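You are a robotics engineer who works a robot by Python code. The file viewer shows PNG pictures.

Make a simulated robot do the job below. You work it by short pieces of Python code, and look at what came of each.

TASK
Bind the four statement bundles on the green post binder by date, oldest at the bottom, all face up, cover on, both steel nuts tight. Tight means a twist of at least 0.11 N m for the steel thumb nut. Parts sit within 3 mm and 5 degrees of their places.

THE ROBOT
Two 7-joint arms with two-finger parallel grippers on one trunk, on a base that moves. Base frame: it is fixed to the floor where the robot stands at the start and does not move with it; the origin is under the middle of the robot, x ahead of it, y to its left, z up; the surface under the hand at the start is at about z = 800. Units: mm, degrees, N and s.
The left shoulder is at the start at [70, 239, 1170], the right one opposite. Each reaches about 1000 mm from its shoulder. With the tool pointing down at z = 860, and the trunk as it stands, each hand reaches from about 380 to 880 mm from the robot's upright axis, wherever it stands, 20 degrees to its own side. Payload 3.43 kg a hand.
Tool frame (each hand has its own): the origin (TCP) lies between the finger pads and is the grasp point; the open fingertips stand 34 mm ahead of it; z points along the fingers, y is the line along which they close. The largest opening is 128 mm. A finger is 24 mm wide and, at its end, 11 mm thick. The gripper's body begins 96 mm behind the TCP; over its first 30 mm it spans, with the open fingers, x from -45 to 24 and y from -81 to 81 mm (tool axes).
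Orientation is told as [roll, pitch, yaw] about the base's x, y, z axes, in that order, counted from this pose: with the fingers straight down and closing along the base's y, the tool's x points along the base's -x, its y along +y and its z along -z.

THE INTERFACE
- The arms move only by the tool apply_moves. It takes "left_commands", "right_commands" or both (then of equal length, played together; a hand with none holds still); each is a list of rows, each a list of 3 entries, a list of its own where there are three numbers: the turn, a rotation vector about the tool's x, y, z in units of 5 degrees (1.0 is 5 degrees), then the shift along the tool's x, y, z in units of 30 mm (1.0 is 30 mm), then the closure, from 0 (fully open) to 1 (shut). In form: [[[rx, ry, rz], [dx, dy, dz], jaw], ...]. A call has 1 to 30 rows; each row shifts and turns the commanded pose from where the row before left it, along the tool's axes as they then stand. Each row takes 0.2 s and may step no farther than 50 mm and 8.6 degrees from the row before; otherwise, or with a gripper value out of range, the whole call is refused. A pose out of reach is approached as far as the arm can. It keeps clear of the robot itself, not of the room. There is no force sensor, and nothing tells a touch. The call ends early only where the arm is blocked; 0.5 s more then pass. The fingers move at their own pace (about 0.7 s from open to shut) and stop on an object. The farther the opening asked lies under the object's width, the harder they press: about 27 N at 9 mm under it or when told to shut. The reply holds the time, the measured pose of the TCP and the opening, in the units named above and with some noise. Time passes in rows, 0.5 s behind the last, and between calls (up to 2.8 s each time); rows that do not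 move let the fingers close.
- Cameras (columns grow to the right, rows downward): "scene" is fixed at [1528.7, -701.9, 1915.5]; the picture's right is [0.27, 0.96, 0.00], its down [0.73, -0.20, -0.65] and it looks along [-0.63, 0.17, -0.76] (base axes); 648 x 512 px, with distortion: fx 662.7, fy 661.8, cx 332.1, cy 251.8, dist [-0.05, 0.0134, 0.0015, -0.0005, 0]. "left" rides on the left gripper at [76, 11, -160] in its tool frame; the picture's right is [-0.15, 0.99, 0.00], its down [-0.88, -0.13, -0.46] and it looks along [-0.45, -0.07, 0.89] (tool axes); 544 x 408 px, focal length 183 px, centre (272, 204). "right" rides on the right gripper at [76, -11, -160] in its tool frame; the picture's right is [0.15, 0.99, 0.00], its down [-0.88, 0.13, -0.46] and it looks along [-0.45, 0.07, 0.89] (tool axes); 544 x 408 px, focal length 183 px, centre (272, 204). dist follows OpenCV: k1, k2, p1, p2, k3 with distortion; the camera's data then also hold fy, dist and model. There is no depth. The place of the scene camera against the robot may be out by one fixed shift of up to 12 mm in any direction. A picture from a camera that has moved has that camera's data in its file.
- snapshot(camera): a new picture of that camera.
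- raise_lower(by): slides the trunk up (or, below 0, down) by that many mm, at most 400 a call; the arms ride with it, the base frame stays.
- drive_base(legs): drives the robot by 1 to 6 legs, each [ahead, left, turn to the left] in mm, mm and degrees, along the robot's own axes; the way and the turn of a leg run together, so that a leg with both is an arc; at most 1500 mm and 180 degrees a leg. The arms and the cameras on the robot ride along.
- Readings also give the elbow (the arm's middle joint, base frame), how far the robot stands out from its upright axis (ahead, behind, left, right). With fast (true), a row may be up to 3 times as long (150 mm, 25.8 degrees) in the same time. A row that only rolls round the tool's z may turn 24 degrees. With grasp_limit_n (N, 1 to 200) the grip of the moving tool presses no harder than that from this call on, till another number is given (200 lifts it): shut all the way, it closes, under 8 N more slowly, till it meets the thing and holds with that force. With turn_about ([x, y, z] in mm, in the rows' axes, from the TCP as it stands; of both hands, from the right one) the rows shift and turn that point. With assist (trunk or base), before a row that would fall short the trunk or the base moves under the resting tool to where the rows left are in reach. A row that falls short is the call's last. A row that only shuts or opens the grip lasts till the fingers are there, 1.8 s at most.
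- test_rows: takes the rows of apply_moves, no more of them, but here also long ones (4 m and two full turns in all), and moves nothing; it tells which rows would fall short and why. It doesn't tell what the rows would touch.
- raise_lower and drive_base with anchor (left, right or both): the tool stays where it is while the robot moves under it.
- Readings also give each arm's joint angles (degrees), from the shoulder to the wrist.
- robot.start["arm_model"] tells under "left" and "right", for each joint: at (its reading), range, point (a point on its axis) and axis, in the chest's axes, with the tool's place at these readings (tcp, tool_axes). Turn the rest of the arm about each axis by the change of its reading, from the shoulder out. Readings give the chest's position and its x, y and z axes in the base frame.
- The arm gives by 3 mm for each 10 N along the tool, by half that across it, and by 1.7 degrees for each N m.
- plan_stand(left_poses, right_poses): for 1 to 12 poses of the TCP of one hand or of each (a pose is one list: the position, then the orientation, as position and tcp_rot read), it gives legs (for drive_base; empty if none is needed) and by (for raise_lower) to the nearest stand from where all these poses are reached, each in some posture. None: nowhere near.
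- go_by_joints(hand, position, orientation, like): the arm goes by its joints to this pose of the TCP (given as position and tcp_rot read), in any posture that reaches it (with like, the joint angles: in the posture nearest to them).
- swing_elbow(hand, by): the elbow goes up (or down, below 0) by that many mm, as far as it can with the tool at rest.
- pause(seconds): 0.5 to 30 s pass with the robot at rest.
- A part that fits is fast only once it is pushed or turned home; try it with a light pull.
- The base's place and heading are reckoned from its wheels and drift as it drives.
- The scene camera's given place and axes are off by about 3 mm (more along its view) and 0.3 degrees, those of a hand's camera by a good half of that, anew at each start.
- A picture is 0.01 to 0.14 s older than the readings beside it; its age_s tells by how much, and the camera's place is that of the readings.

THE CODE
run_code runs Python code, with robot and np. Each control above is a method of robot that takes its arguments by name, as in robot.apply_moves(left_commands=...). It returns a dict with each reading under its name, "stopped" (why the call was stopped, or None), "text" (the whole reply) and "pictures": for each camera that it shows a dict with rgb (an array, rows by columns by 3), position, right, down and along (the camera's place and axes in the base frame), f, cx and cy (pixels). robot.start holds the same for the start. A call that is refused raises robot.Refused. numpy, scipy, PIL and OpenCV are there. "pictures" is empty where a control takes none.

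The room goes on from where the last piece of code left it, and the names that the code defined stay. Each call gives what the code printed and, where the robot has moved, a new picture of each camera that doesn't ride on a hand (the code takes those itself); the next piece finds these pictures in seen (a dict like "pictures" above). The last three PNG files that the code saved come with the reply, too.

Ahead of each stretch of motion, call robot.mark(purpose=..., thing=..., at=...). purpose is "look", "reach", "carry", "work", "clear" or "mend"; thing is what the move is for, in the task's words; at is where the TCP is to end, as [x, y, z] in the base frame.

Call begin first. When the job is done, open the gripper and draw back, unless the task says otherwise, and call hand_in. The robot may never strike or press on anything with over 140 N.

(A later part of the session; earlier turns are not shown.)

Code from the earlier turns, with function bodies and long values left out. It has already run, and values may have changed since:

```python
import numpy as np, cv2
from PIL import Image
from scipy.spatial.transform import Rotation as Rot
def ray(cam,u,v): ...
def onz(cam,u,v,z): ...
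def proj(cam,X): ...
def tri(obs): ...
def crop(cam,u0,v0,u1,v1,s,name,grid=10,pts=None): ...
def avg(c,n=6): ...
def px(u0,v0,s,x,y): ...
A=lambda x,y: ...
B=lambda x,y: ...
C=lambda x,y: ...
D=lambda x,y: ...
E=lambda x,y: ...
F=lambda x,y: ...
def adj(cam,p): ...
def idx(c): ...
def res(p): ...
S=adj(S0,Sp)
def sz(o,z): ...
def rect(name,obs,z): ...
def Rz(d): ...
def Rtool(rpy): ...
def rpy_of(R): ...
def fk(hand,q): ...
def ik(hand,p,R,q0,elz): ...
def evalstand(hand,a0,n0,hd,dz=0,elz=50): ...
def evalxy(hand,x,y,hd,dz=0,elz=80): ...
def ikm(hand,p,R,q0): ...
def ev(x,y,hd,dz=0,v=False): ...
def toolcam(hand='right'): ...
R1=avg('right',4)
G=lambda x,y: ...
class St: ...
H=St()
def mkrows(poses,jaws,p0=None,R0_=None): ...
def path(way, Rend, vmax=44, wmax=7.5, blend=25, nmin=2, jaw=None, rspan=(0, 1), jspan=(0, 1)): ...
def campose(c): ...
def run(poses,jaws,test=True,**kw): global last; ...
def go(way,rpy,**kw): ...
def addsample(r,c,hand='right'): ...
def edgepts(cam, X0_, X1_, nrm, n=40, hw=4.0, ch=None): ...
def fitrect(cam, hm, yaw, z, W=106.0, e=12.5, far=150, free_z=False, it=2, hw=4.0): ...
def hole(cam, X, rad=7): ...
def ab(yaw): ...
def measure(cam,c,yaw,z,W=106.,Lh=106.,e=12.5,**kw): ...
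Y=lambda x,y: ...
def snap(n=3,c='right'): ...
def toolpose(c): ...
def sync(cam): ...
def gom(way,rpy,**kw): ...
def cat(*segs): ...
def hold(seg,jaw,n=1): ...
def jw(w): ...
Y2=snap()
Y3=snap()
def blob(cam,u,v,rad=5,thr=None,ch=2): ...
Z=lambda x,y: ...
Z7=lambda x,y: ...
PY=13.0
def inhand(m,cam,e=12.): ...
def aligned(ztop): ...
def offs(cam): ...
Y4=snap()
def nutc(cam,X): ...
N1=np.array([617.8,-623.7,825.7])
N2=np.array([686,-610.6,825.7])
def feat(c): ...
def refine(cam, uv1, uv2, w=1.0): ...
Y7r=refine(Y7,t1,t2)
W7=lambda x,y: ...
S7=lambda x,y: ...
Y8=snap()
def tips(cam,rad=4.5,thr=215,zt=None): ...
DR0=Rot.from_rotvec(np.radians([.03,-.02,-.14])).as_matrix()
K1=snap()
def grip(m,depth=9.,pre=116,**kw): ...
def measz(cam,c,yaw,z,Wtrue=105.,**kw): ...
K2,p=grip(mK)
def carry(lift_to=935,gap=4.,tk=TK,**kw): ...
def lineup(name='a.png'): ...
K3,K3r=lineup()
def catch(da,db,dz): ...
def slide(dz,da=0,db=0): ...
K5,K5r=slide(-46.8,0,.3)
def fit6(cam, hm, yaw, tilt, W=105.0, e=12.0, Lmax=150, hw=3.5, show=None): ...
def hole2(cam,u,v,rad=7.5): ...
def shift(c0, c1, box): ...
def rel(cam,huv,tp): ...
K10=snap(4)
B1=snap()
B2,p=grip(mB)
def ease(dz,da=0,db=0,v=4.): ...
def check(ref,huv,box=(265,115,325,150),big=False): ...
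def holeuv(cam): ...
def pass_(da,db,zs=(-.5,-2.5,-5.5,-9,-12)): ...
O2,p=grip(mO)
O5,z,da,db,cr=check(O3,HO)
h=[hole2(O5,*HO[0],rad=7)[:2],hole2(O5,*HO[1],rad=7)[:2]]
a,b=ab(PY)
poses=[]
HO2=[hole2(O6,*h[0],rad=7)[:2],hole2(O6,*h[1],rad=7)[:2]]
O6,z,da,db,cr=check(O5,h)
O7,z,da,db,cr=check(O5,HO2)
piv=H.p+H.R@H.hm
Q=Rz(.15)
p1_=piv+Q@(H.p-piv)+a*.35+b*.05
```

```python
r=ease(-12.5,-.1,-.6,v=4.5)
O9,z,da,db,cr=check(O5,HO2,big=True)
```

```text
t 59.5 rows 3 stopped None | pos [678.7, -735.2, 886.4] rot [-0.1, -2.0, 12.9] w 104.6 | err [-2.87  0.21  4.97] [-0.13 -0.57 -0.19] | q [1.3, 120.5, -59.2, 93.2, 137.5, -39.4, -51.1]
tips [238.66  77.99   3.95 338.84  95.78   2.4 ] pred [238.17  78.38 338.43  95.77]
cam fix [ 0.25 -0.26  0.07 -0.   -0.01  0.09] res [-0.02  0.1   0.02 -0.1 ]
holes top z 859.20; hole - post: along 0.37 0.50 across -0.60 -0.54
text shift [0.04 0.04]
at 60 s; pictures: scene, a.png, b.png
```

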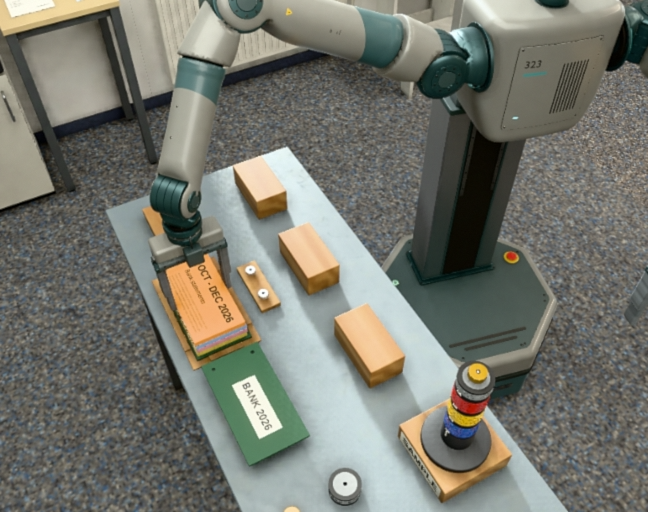

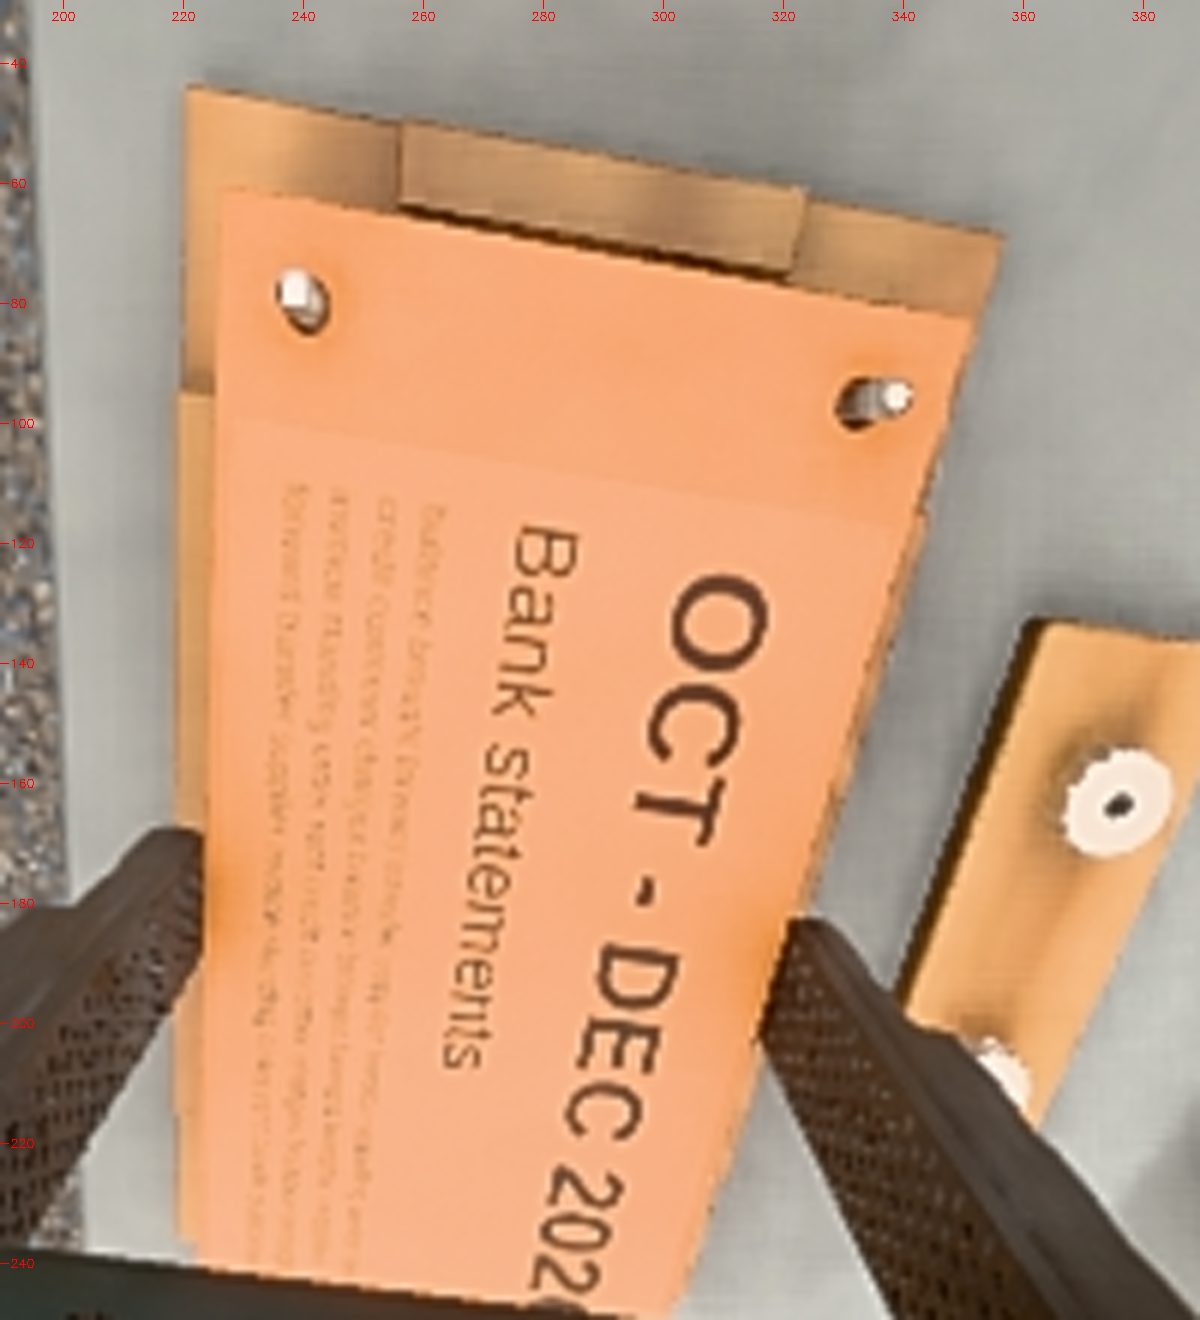

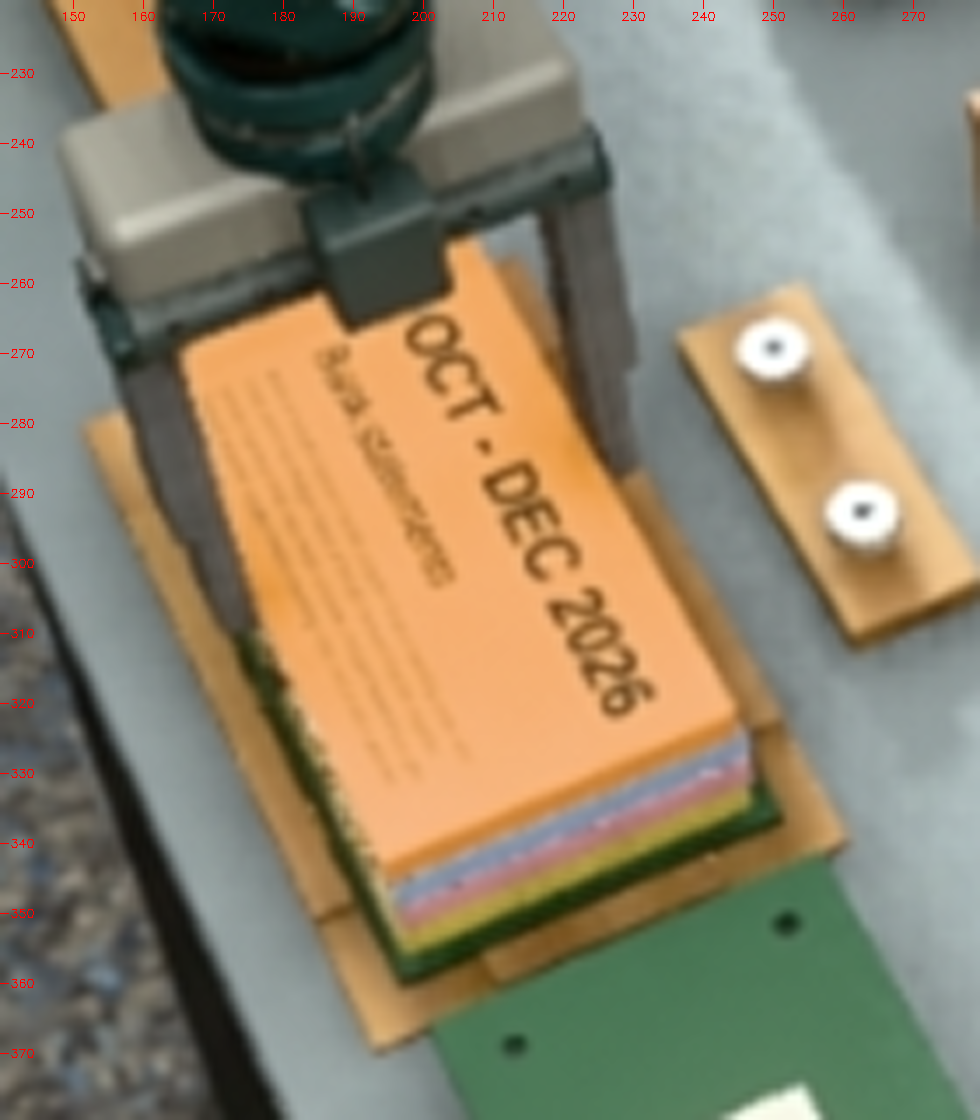

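```python
robot.mark(purpose='clear',thing='OCT-DEC 2026 statement bundle',at=[679,-734,915])
r=run([(H.p+[0,0,1.5],H.R)],[0.])
H.dp,H.dR=np.array([1.2,-.5,-2.2]),DR0.copy()
c=np.array([924.8,-677.4,830.]); st_=H.p-H.dp
robot.mark(purpose='reach',thing='green cover',at=[925,-677,856])
s=gom([st_+[0,0,32],c+[0,0,78],c+[0,0,48]],[0,0,13.0],blend=25,rspan=(.1,.8))
print(np.array([q[0] for q in s[0]]))
r=run(*s)
if r:
    C1=snap(); addsample(r,C1); p,R=sync(C1)
    crop(C1,140,20,400,260,6,'a.png',grid=20)
    crop(avg('scene',4),140,220,280,380,7,'b.png')
    mC=measure(C1,c,13,830,W=115,Lh=110,e=17)
```

```text
t 60.5 rows 1 stopped None | pos [677.7, -736.1, 885.4] rot [0.2, -1.5, 13.5] w 127.5 | err [-3.87 -0.69  2.47] [ 0.17 -0.07  0.41] | q [1.0, 120.4, -58.9, 93.0, 137.3, -40.0, -51.3]
[[ 681.73 -735.37  891.88]
 [ 688.94 -733.68  911.59]
 [ 724.67 -725.27  913.32]
 [ 763.74 -716.08  911.86]
 [ 802.81 -706.88  910.4 ]
 [ 841.88 -697.69  908.94]
 [ 880.95 -688.5   907.48]
 [ 917.33 -679.94  903.72]
 [ 925.76 -677.96  884.69]
 [ 926.   -677.9   875.8 ]]
t 63.0 rows 10 stopped None | pos [925.0, -679.0, 877.8] rot [0.3, 0.0, 13.1] w 127.5 | err [-1.  -1.1  2. ] [0.28 0.03 0.24] | q [-46.4, 122.7, -3.7, 72.4, 137.9, -52.2, -34.9]
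tool [ 922.96 -679.14  877.35] [ 0.21  0.07 13.22] cmd-meas [ 3.04  1.24 -1.55] [-0.16 -0.14 -0.36]
Traceback (most recent call last):
  File "code54", line 14, in <module>
    mC=measure(C1,c,13,830,W=115,Lh=110,e=17)
  File "code15", line 54, in measure
    a,b=ab(yaw); o,yaw,W=fitrect(cam,np.array([c[0],c[1],z])-a*Lh,yaw,z,W,it=3,**kw); a,b=ab(yaw)
                         ~~~~~~~^^^^^^^^^^^^^^^^^^^^^^^^^^^^^^^^^^^^^^^^^^^^^^^^^^^^
  File "code15", line 35, in fitrect
    s=least_squares(f,[hm[0],hm[1],yaw,W],loss='soft_l1',f_scale=.3); hm=s.x[:2]; yaw=s.x[2]; W=s.x[3]
  File "code15", line 34, in f
    return np.r_[(Q[0]-o)@a,(Q[1]-o)@b+p[3]/2,(Q[2]-o)@b-p[3]/2]
                  ~~~~^~
ValueError: operands could not be broadcast together with shapes (0,) (3,)
at 63 s; pictures: scene, a.png, b.png
```

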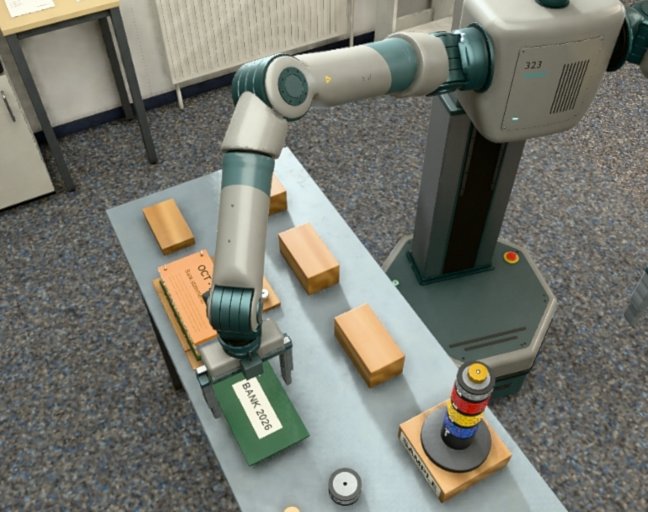

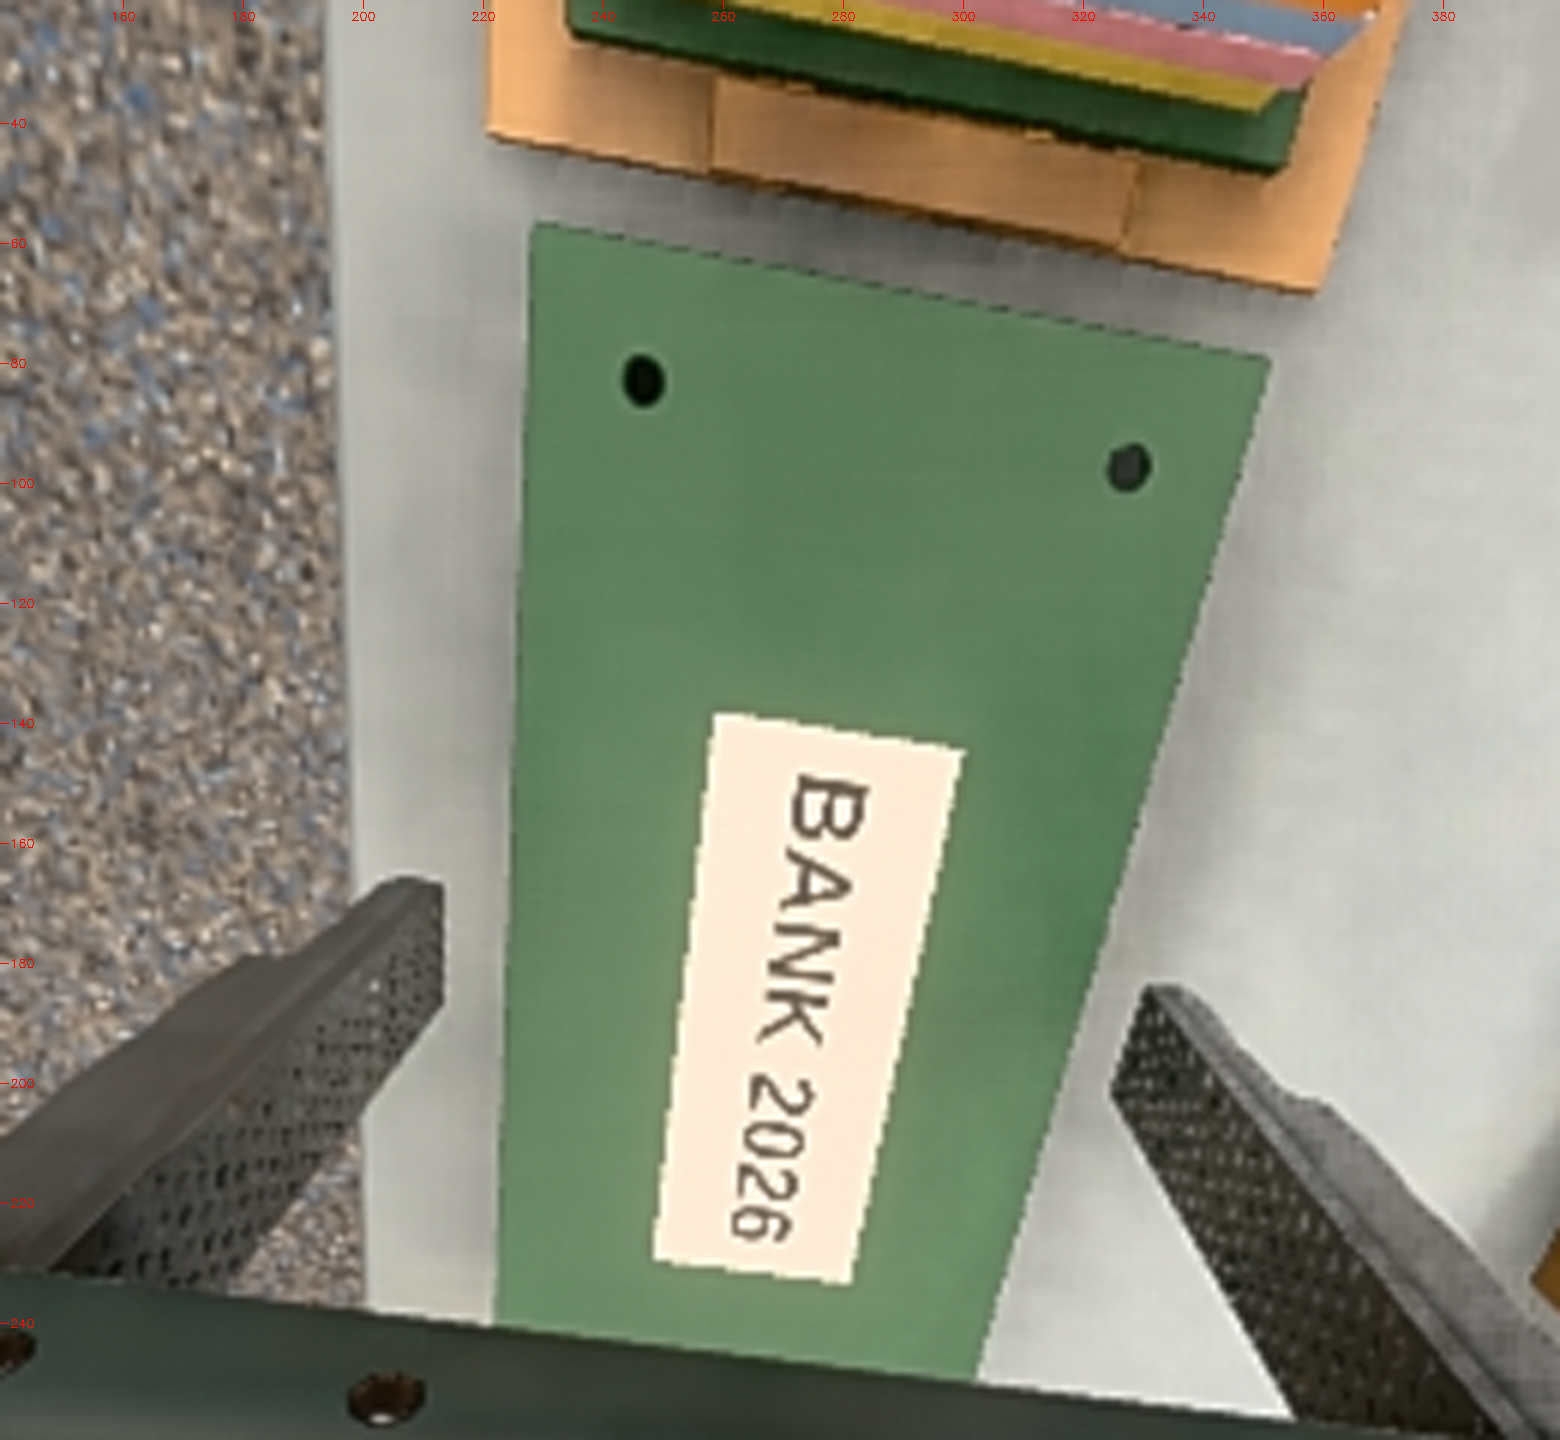

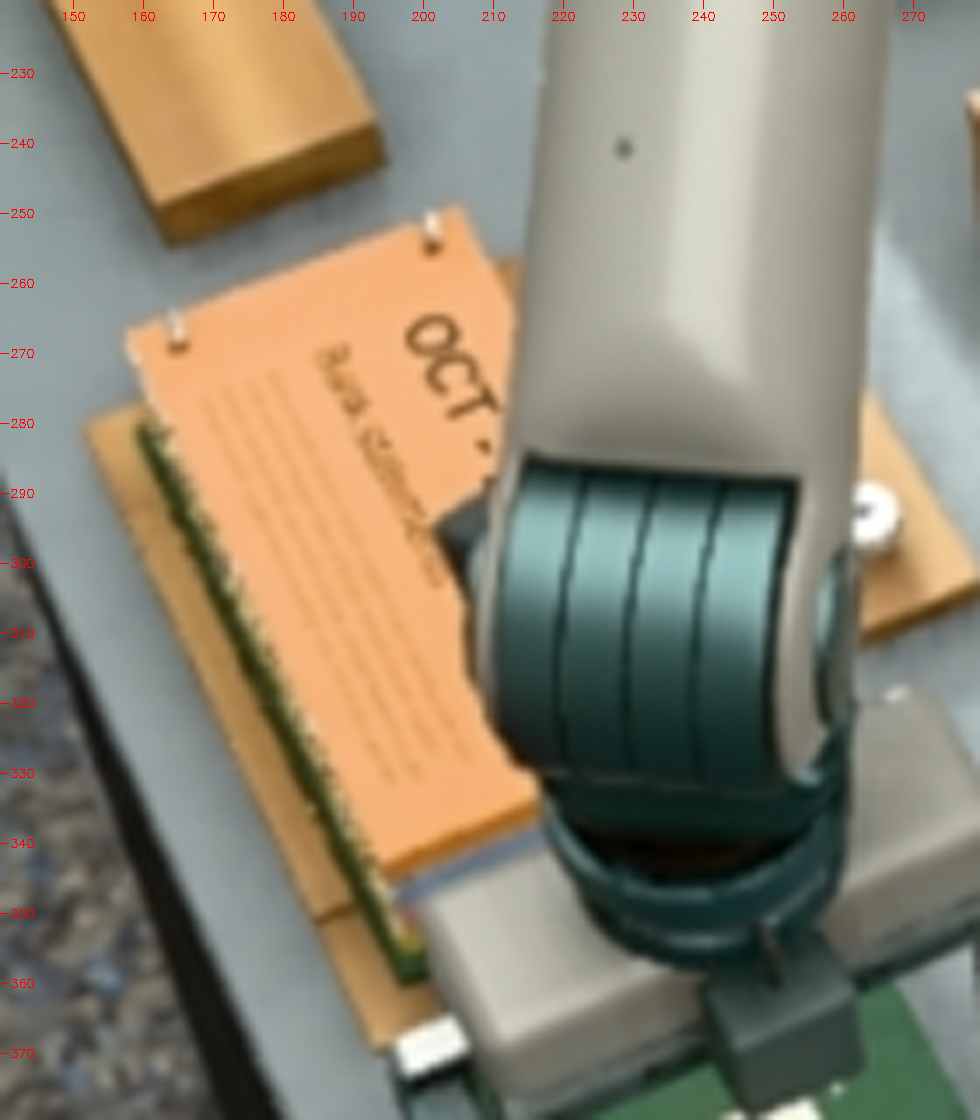

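```python
def coverpose(cam,uv1,uv2):
    h=[hole2(cam,*uv1,rad=8),hole2(cam,*uv2,rad=8)]; C0=cam['position']
    q=[onz(cam,x[0],x[1],830.) for x in h]; z=C0[2]-(C0[2]-830)*80/np.linalg.norm(q[0]-q[1]); q=[onz(cam,x[0],x[1],z) for x in h]
    d=q[1]-q[0]; yaw=np.degrees(np.arctan2(-d[0],d[1])); print('holes',h,'z',z,'yaw',yaw); return (q[0]+q[1])/2,yaw,[x[:2] for x in h]
hm_,yw,huv=coverpose(C1,(246.7,83),(327.6,97.3))
a,b=ab(yw)
for x,y in ((533,221),(1273,356)): X=onz(C1,*px(140,20,6,x,y),hm_[2]); print((X-hm_)@a,(X-hm_)@b)
mC=measure(C1,hm_+a*93,yw,hm_[2],W=117,Lh=111,e=18)
print(toolpose(C1)[0])
```

```text
holes [(246.7597594959181, 83.039629633822, np.float64(8.081043409572386)), (327.6838028797129, 97.5223583492168, np.float64(7.711952592998264))] z 829.950424587293 yaw 12.959989165821757
-17.75501860174802 -58.27848423362006
-18.284075631795922 58.09908147792288
edge mid [ 812.54 -703.06] yaw 13.02 W 116.93 rms 0.20 edge angles [13.05 13.07 12.98] [40, 80, 80]
holes [ 839.08 -737.79  829.95] [ 821.15 -659.83  829.95] dia 6.83 7.28 spacing 80.00 yaw 12.96 from edge 18.09 side 0.18 centre [ 920.68 -678.05  829.95]
[ 922.96 -679.14  877.35]
at 63 s; pictures: none, as the robot has not moved
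```

```python
C2,p=grip(mC,depth=8.,pre=128)
hm_,yw,HC=coverpose(C2,*proj(C2,[mC['h'][0]+(p-mC['c'])*[1,1,0],mC['h'][1]+(p-mC['c'])*[1,1,0]]))
a,b=ab(yw); mC2=measure(C2,hm_+a*93,yw,hm_[2],W=117,Lh=111,e=18,far=70); inhand(mC2,C2,e=18)
crop(C2,180,30,380,250,5,'b.png',grid=20,pts=HC)
```

```text
t 64.8 rows 3 stopped None | pos [922.4, -676.3, 856.1] rot [0.3, -0.1, 12.9] w 116.1 | err [-1.32  0.51  1.7 ] [ 0.38 -0.04  0.13] | q [-49.1, 121.9, -2.3, 72.6, 137.2, -50.1, -34.2]
tool [ 922.23 -676.07  856.  ] [ 0.26  0.04 12.99] cmd-meas [ 1.5  -0.74 -1.6 ] [-0.31 -0.17 -0.22]
holes [(240.6954073302272, 82.5588892777988, np.float64(9.160482724463915)), (331.4840576228456, 98.30659974494402, np.float64(8.666670984607144))] z 830.9940864221626 yaw 12.984932896156005
edge mid [ 814.53 -701.25] yaw 13.08 W 116.89 rms 0.18 edge angles [13.15 13.1  12.91] [40, 40, 40]
holes [ 841.12 -736.05  830.99] [ 823.13 -658.11  830.99] dia 6.97 7.25 spacing 79.99 yaw 12.99 from edge 18.08 side 0.08 centre [ 922.65 -676.13  830.99]
holes in hand [92.54 -0.38 25.07] dyaw 0.09243743934973025
at 65 s; pictures: scene, b.png
```

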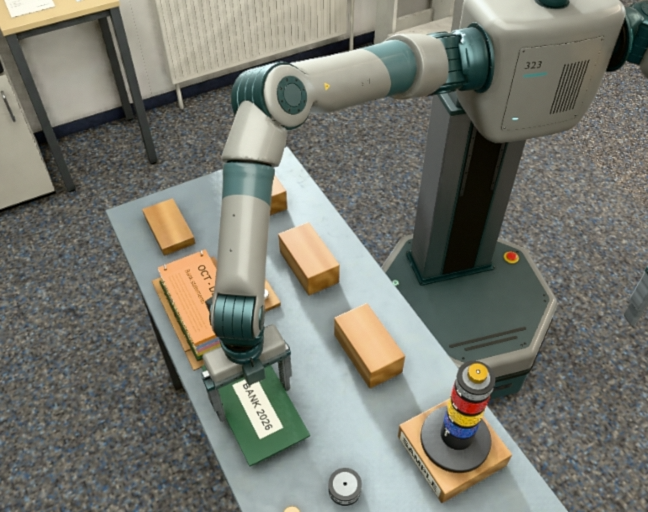

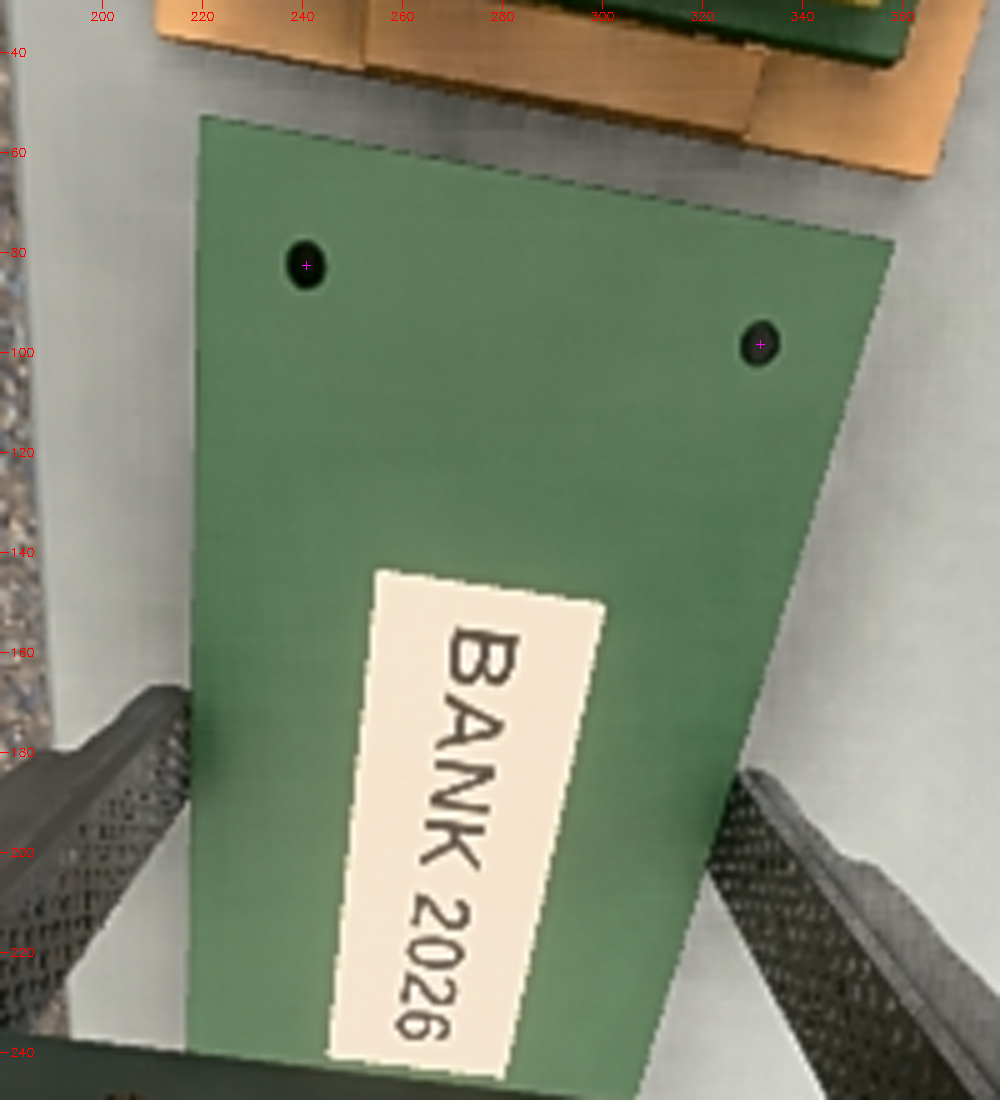

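```python
robot.mark(purpose='carry',thing='green cover',at=[679,-734,888])
DPB=np.array([1.7,-.5,-2.0])
r=carry(lift_to=925,gap=3.5,tk=4.)
C3,C3r=lineup()
print('shift',shift(C2,C3,(250,138,305,175)))
print([hole2(C3,*q,rad=8) for q in HC],HC)
```

```text
[[ 923.75 -676.78  863.04]
 [ 923.83 -676.69  888.95]
 [ 918.02 -677.99  920.48]
 [ 735.58 -721.61  920.68]
 [ 699.05 -730.35  920.13]
 [ 681.62 -734.51  911.92]
 [ 680.15 -734.87  904.77]]
t 67.5 rows 11 stopped None | pos [679.2, -734.5, 906.0] rot [0.3, -0.1, 12.9] w 116.1 | err [-0.95  0.37  1.23] [ 0.28 -0.07  0.13] | q [4.8, 121.5, -58.4, 93.6, 132.9, -44.7, -47.0]
nut says camera is off by [0.84 0.38 0.  ]
tool [ 678.17 -733.82  907.44] [ 0.23  0.08 12.98] cmd-meas [ 1.98 -1.04 -2.67] [-0.18 -0.15 -0.21]
holes - posts: along -0.19 across 0.58 yaw 0.07 top z 882.50
shift [ 0.02 -0.08]
[(240.64272291016937, 82.48769128636809, np.float64(9.15287840900317)), (331.8106952293883, 98.14283791400017, np.float64(8.374225146236897))] [(240.6954073302272, 82.5588892777988), (331.4840576228456, 98.30659974494402)]
at 67 s; pictures: scene, a.png
```

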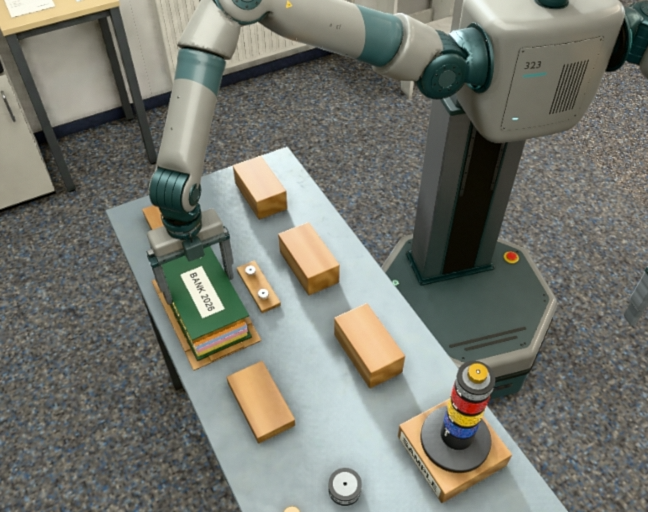

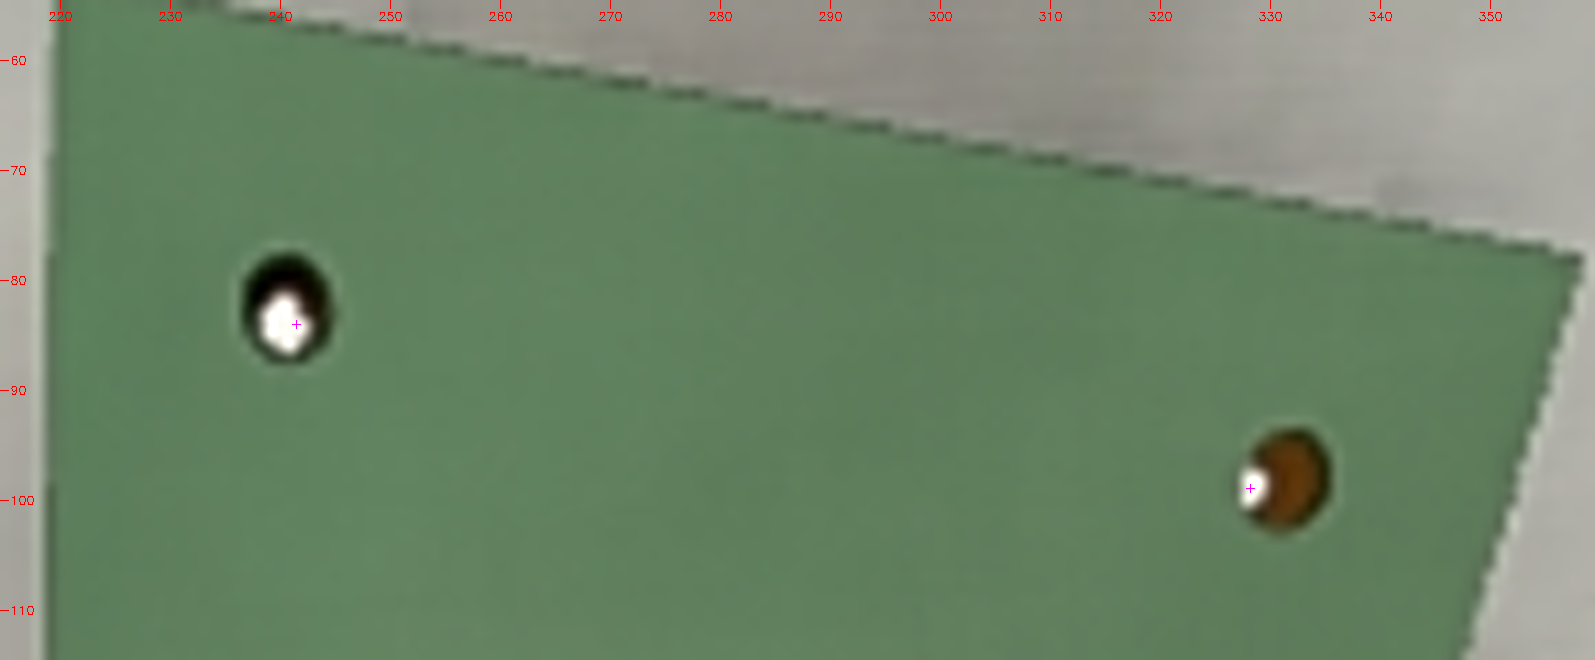

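```python
LB=(250,138,305,175)
r=pass_(.1,-1.05,zs=(-.8,-3.5,-7.5,-11))
C4,z,da,db,cr=check(C3,HC,box=LB)
```

```text
t 68.8 rows 4 stopped None | pos [678.8, -735.0, 895.6] rot [0.3, -0.1, 12.9] w 116.1 | err [-1.69  0.87  1.83] [ 0.28 -0.07  0.13] | q [3.3, 120.4, -58.2, 92.8, 133.2, -43.5, -47.4]
tips [241.31  83.21   3.69 333.91  98.85   2.52] pred [241.03  82.81 334.01  98.79]
cam fix [-0.07 -0.15  0.62 -0.01  0.   -0.06] res [-0.01 -0.07  0.01  0.08]
holes top z 870.14; hole - post: along -0.70 -0.53 across -1.14 -1.09
text shift [ 0.   -0.02]
at 69 s; pictures: scene, a.png
```

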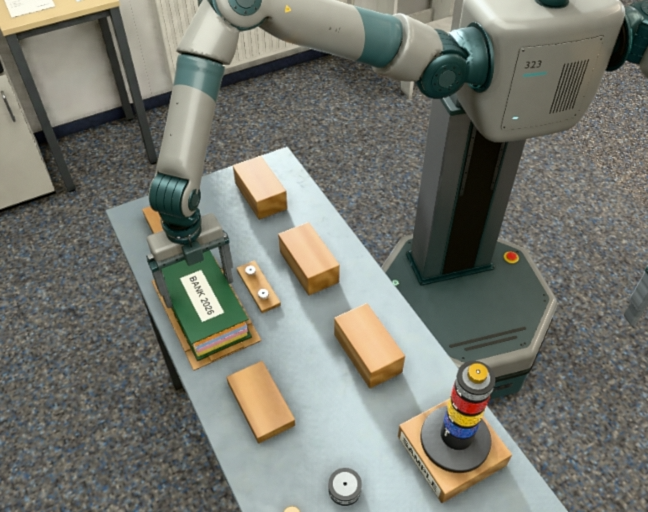

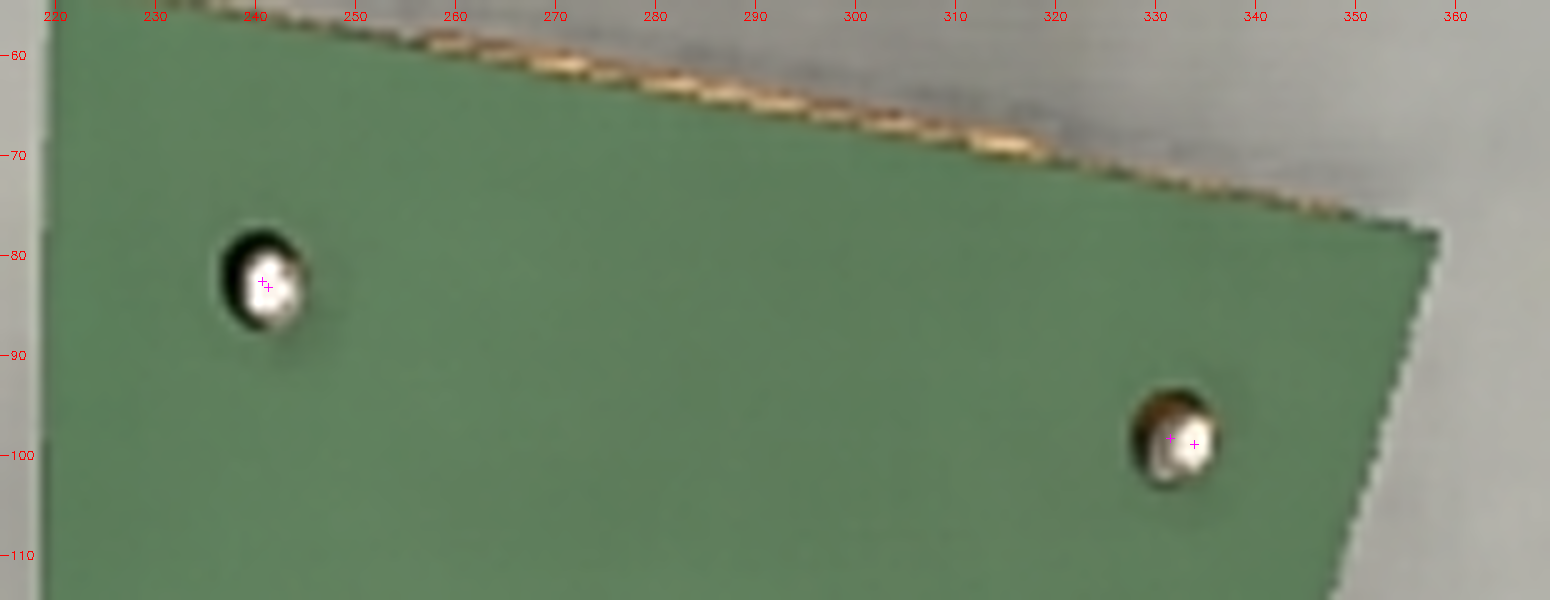

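```python
r=pass_(.45,.5,zs=(-.5,-2.5,-5,-7.8))
C5,z,da,db,cr=check(C3,HC,box=LB,big=True)
print([hole2(C5,*q,rad=8) for q in HC],HC)
```

```text
t 69.9 rows 4 stopped None | pos [678.6, -734.6, 889.5] rot [0.2, -0.1, 12.9] w 116.1 | err [-2.21  0.68  3.53] [ 0.18 -0.07  0.13] | q [2.9, 119.8, -58.1, 93.0, 132.7, -42.8, -46.9]
tips [238.71  80.93   4.08 335.44  97.48   3.39] pred [239.69  79.28 336.61  95.97]
cam fix [-1.21  0.35 -0.13  0.01  0.04 -0.01] res [ 0.02 -0.02 -0.01  0.  ]
holes top z 863.16; hole - post: along -0.16 0.01 across -0.04 0.02
text shift [ 0.   -0.02]
[(241.22417150573833, 83.20851614196242, np.float64(8.111145085659128)), (331.01977365855987, 98.30020821504267, np.float64(7.764655940864257))] [(240.6954073302272, 82.5588892777988), (331.4840576228456, 98.30659974494402)]
at 70 s; pictures: scene, a.png, b.png
```

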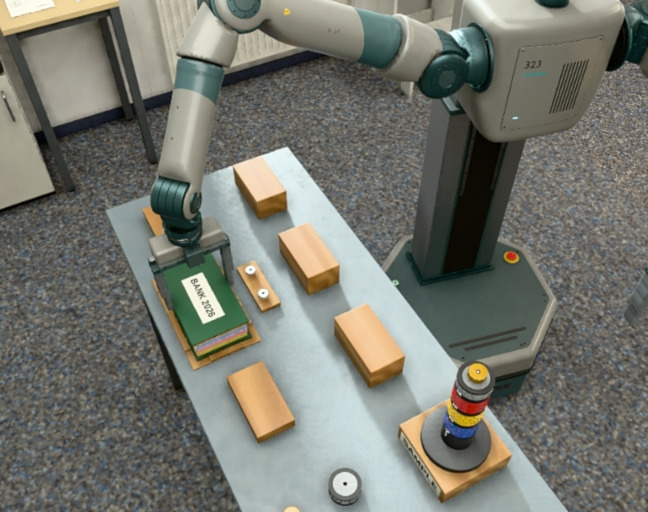

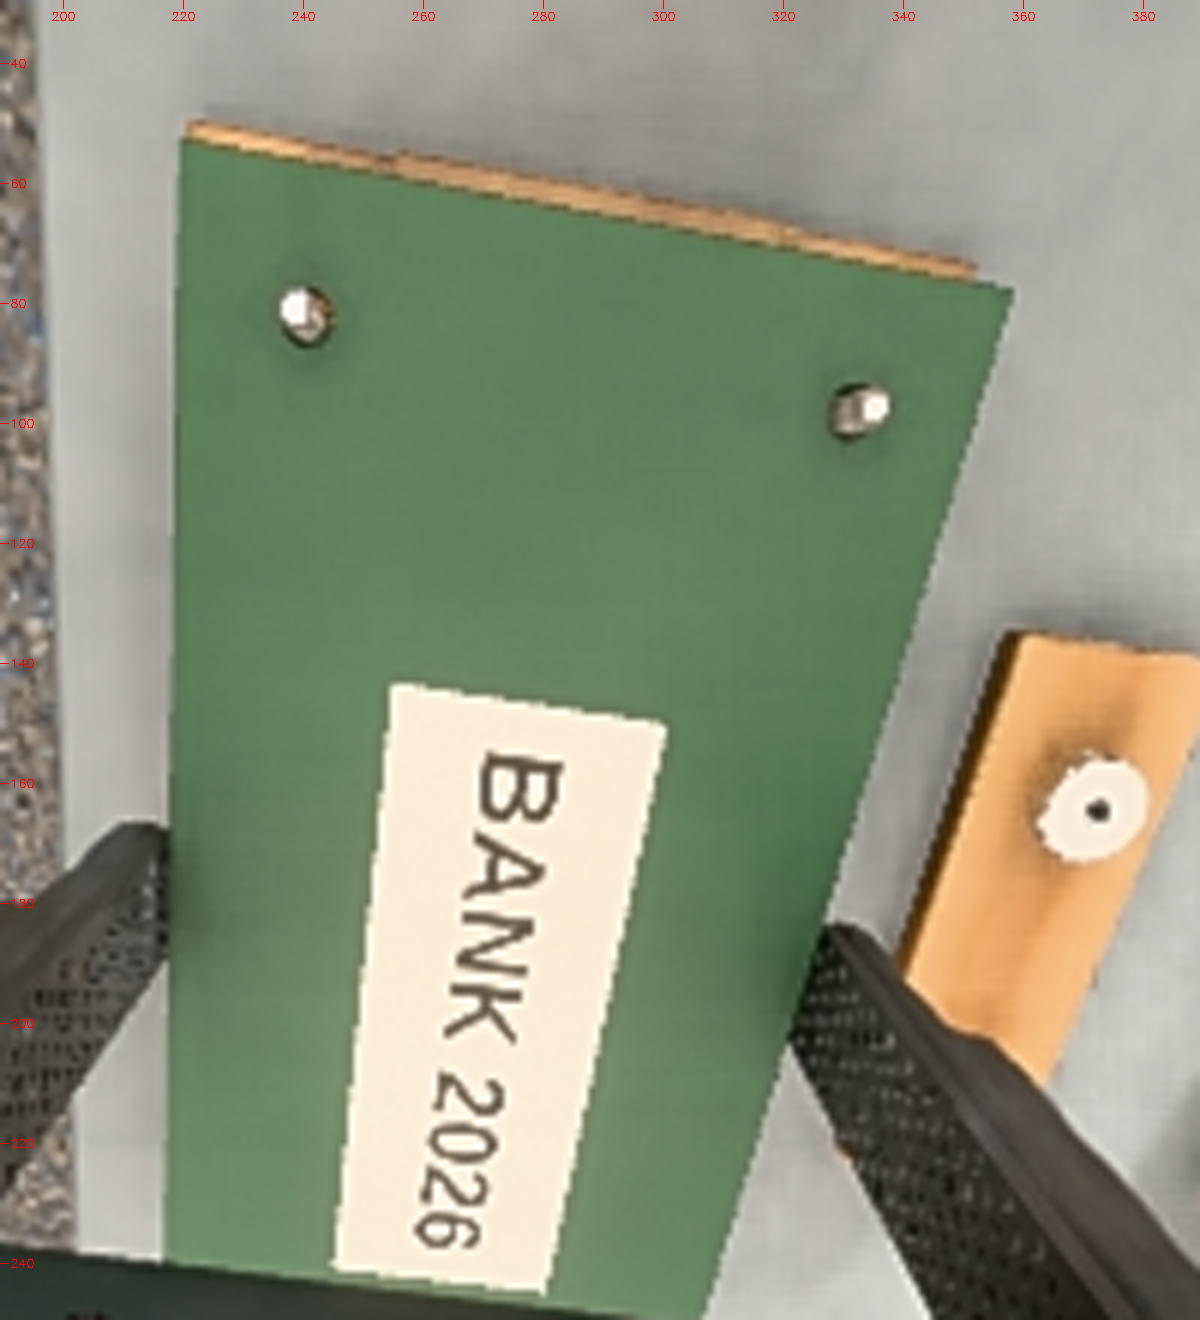

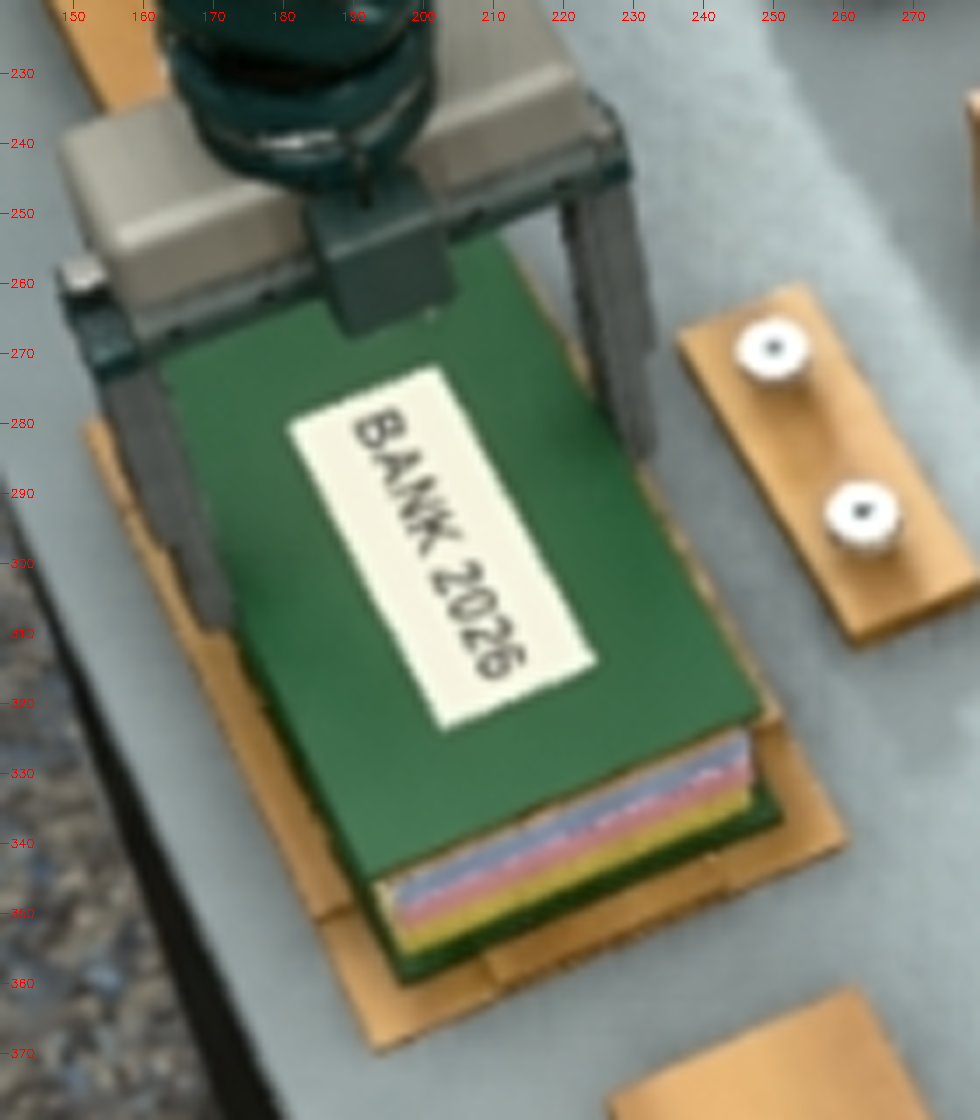

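```python
def cut(cam,X,r=22,s=12):
    u,v=proj(cam,X)[0]; u0,v0=int(u)-r,int(v)-r
    return cv2.resize(np.ascontiguousarray(cam['rgb'][v0:v0+2*r,u0:u0+2*r]),None,fx=s,fy=s,interpolation=cv2.INTER_CUBIC)
Sx=dict(S); Sx['rgb']=avg('scene',8)['rgb']
row1=np.hstack([cut(c,N1) for c in (Y8,K10,B2)]); row2=np.hstack([cut(c,N1) for c in (Y2,K1,O2)]) if False else None
ims=[]
for c,X in ((Y8,N1),(K10,N1),(B2,N1),(K2,N1),(O2,N1),(Y3,N2)):
    u,v=proj(c,X)[0]; print(u,v)
    ims.append(cut(c,X) if 22<u<520 and 22<v<385 else np.zeros((528,528,3),np.uint8))
Image.fromarray(np.vstack([np.hstack(ims[:3]),np.hstack(ims[3:])])).save('a.png')
crop(Sx,230,255,285,315,20,'b.png')
obs=[]
for c in (Y3,Y4,K3r,B1,B2,R1,Y7r,K5r):
    X=nutc(c,N1); obs.append((c,)+tuple(proj(c,X)[0]))
print(tri(obs))
print('N2',[nutc(c,N2) for c in (Y3,R1)])
```

```text
390.27293239317896 176.18557311350708
393.71971035968375 172.71837949212218
187.2293488192389 132.59986296781747
326.48925861943746 308.34961706955414
200.6385113483018 279.80630769893986
348.7322537112352 187.5193193219596
(array([ 617.96, -623.94,  825.47]), [0.2688836136375898, 0.16272525806489696, 0.3200458962513882, 0.45950171966560605, 0.5384034877335641, 0.6873574429445467, 0.07878430852260987, 0.3508760975119968])
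N2 [array([ 686.63, -610.26,  825.7 ]), array([ 685.91, -610.62,  825.7 ])]
at 70 s; pictures: a.png, b.png
```

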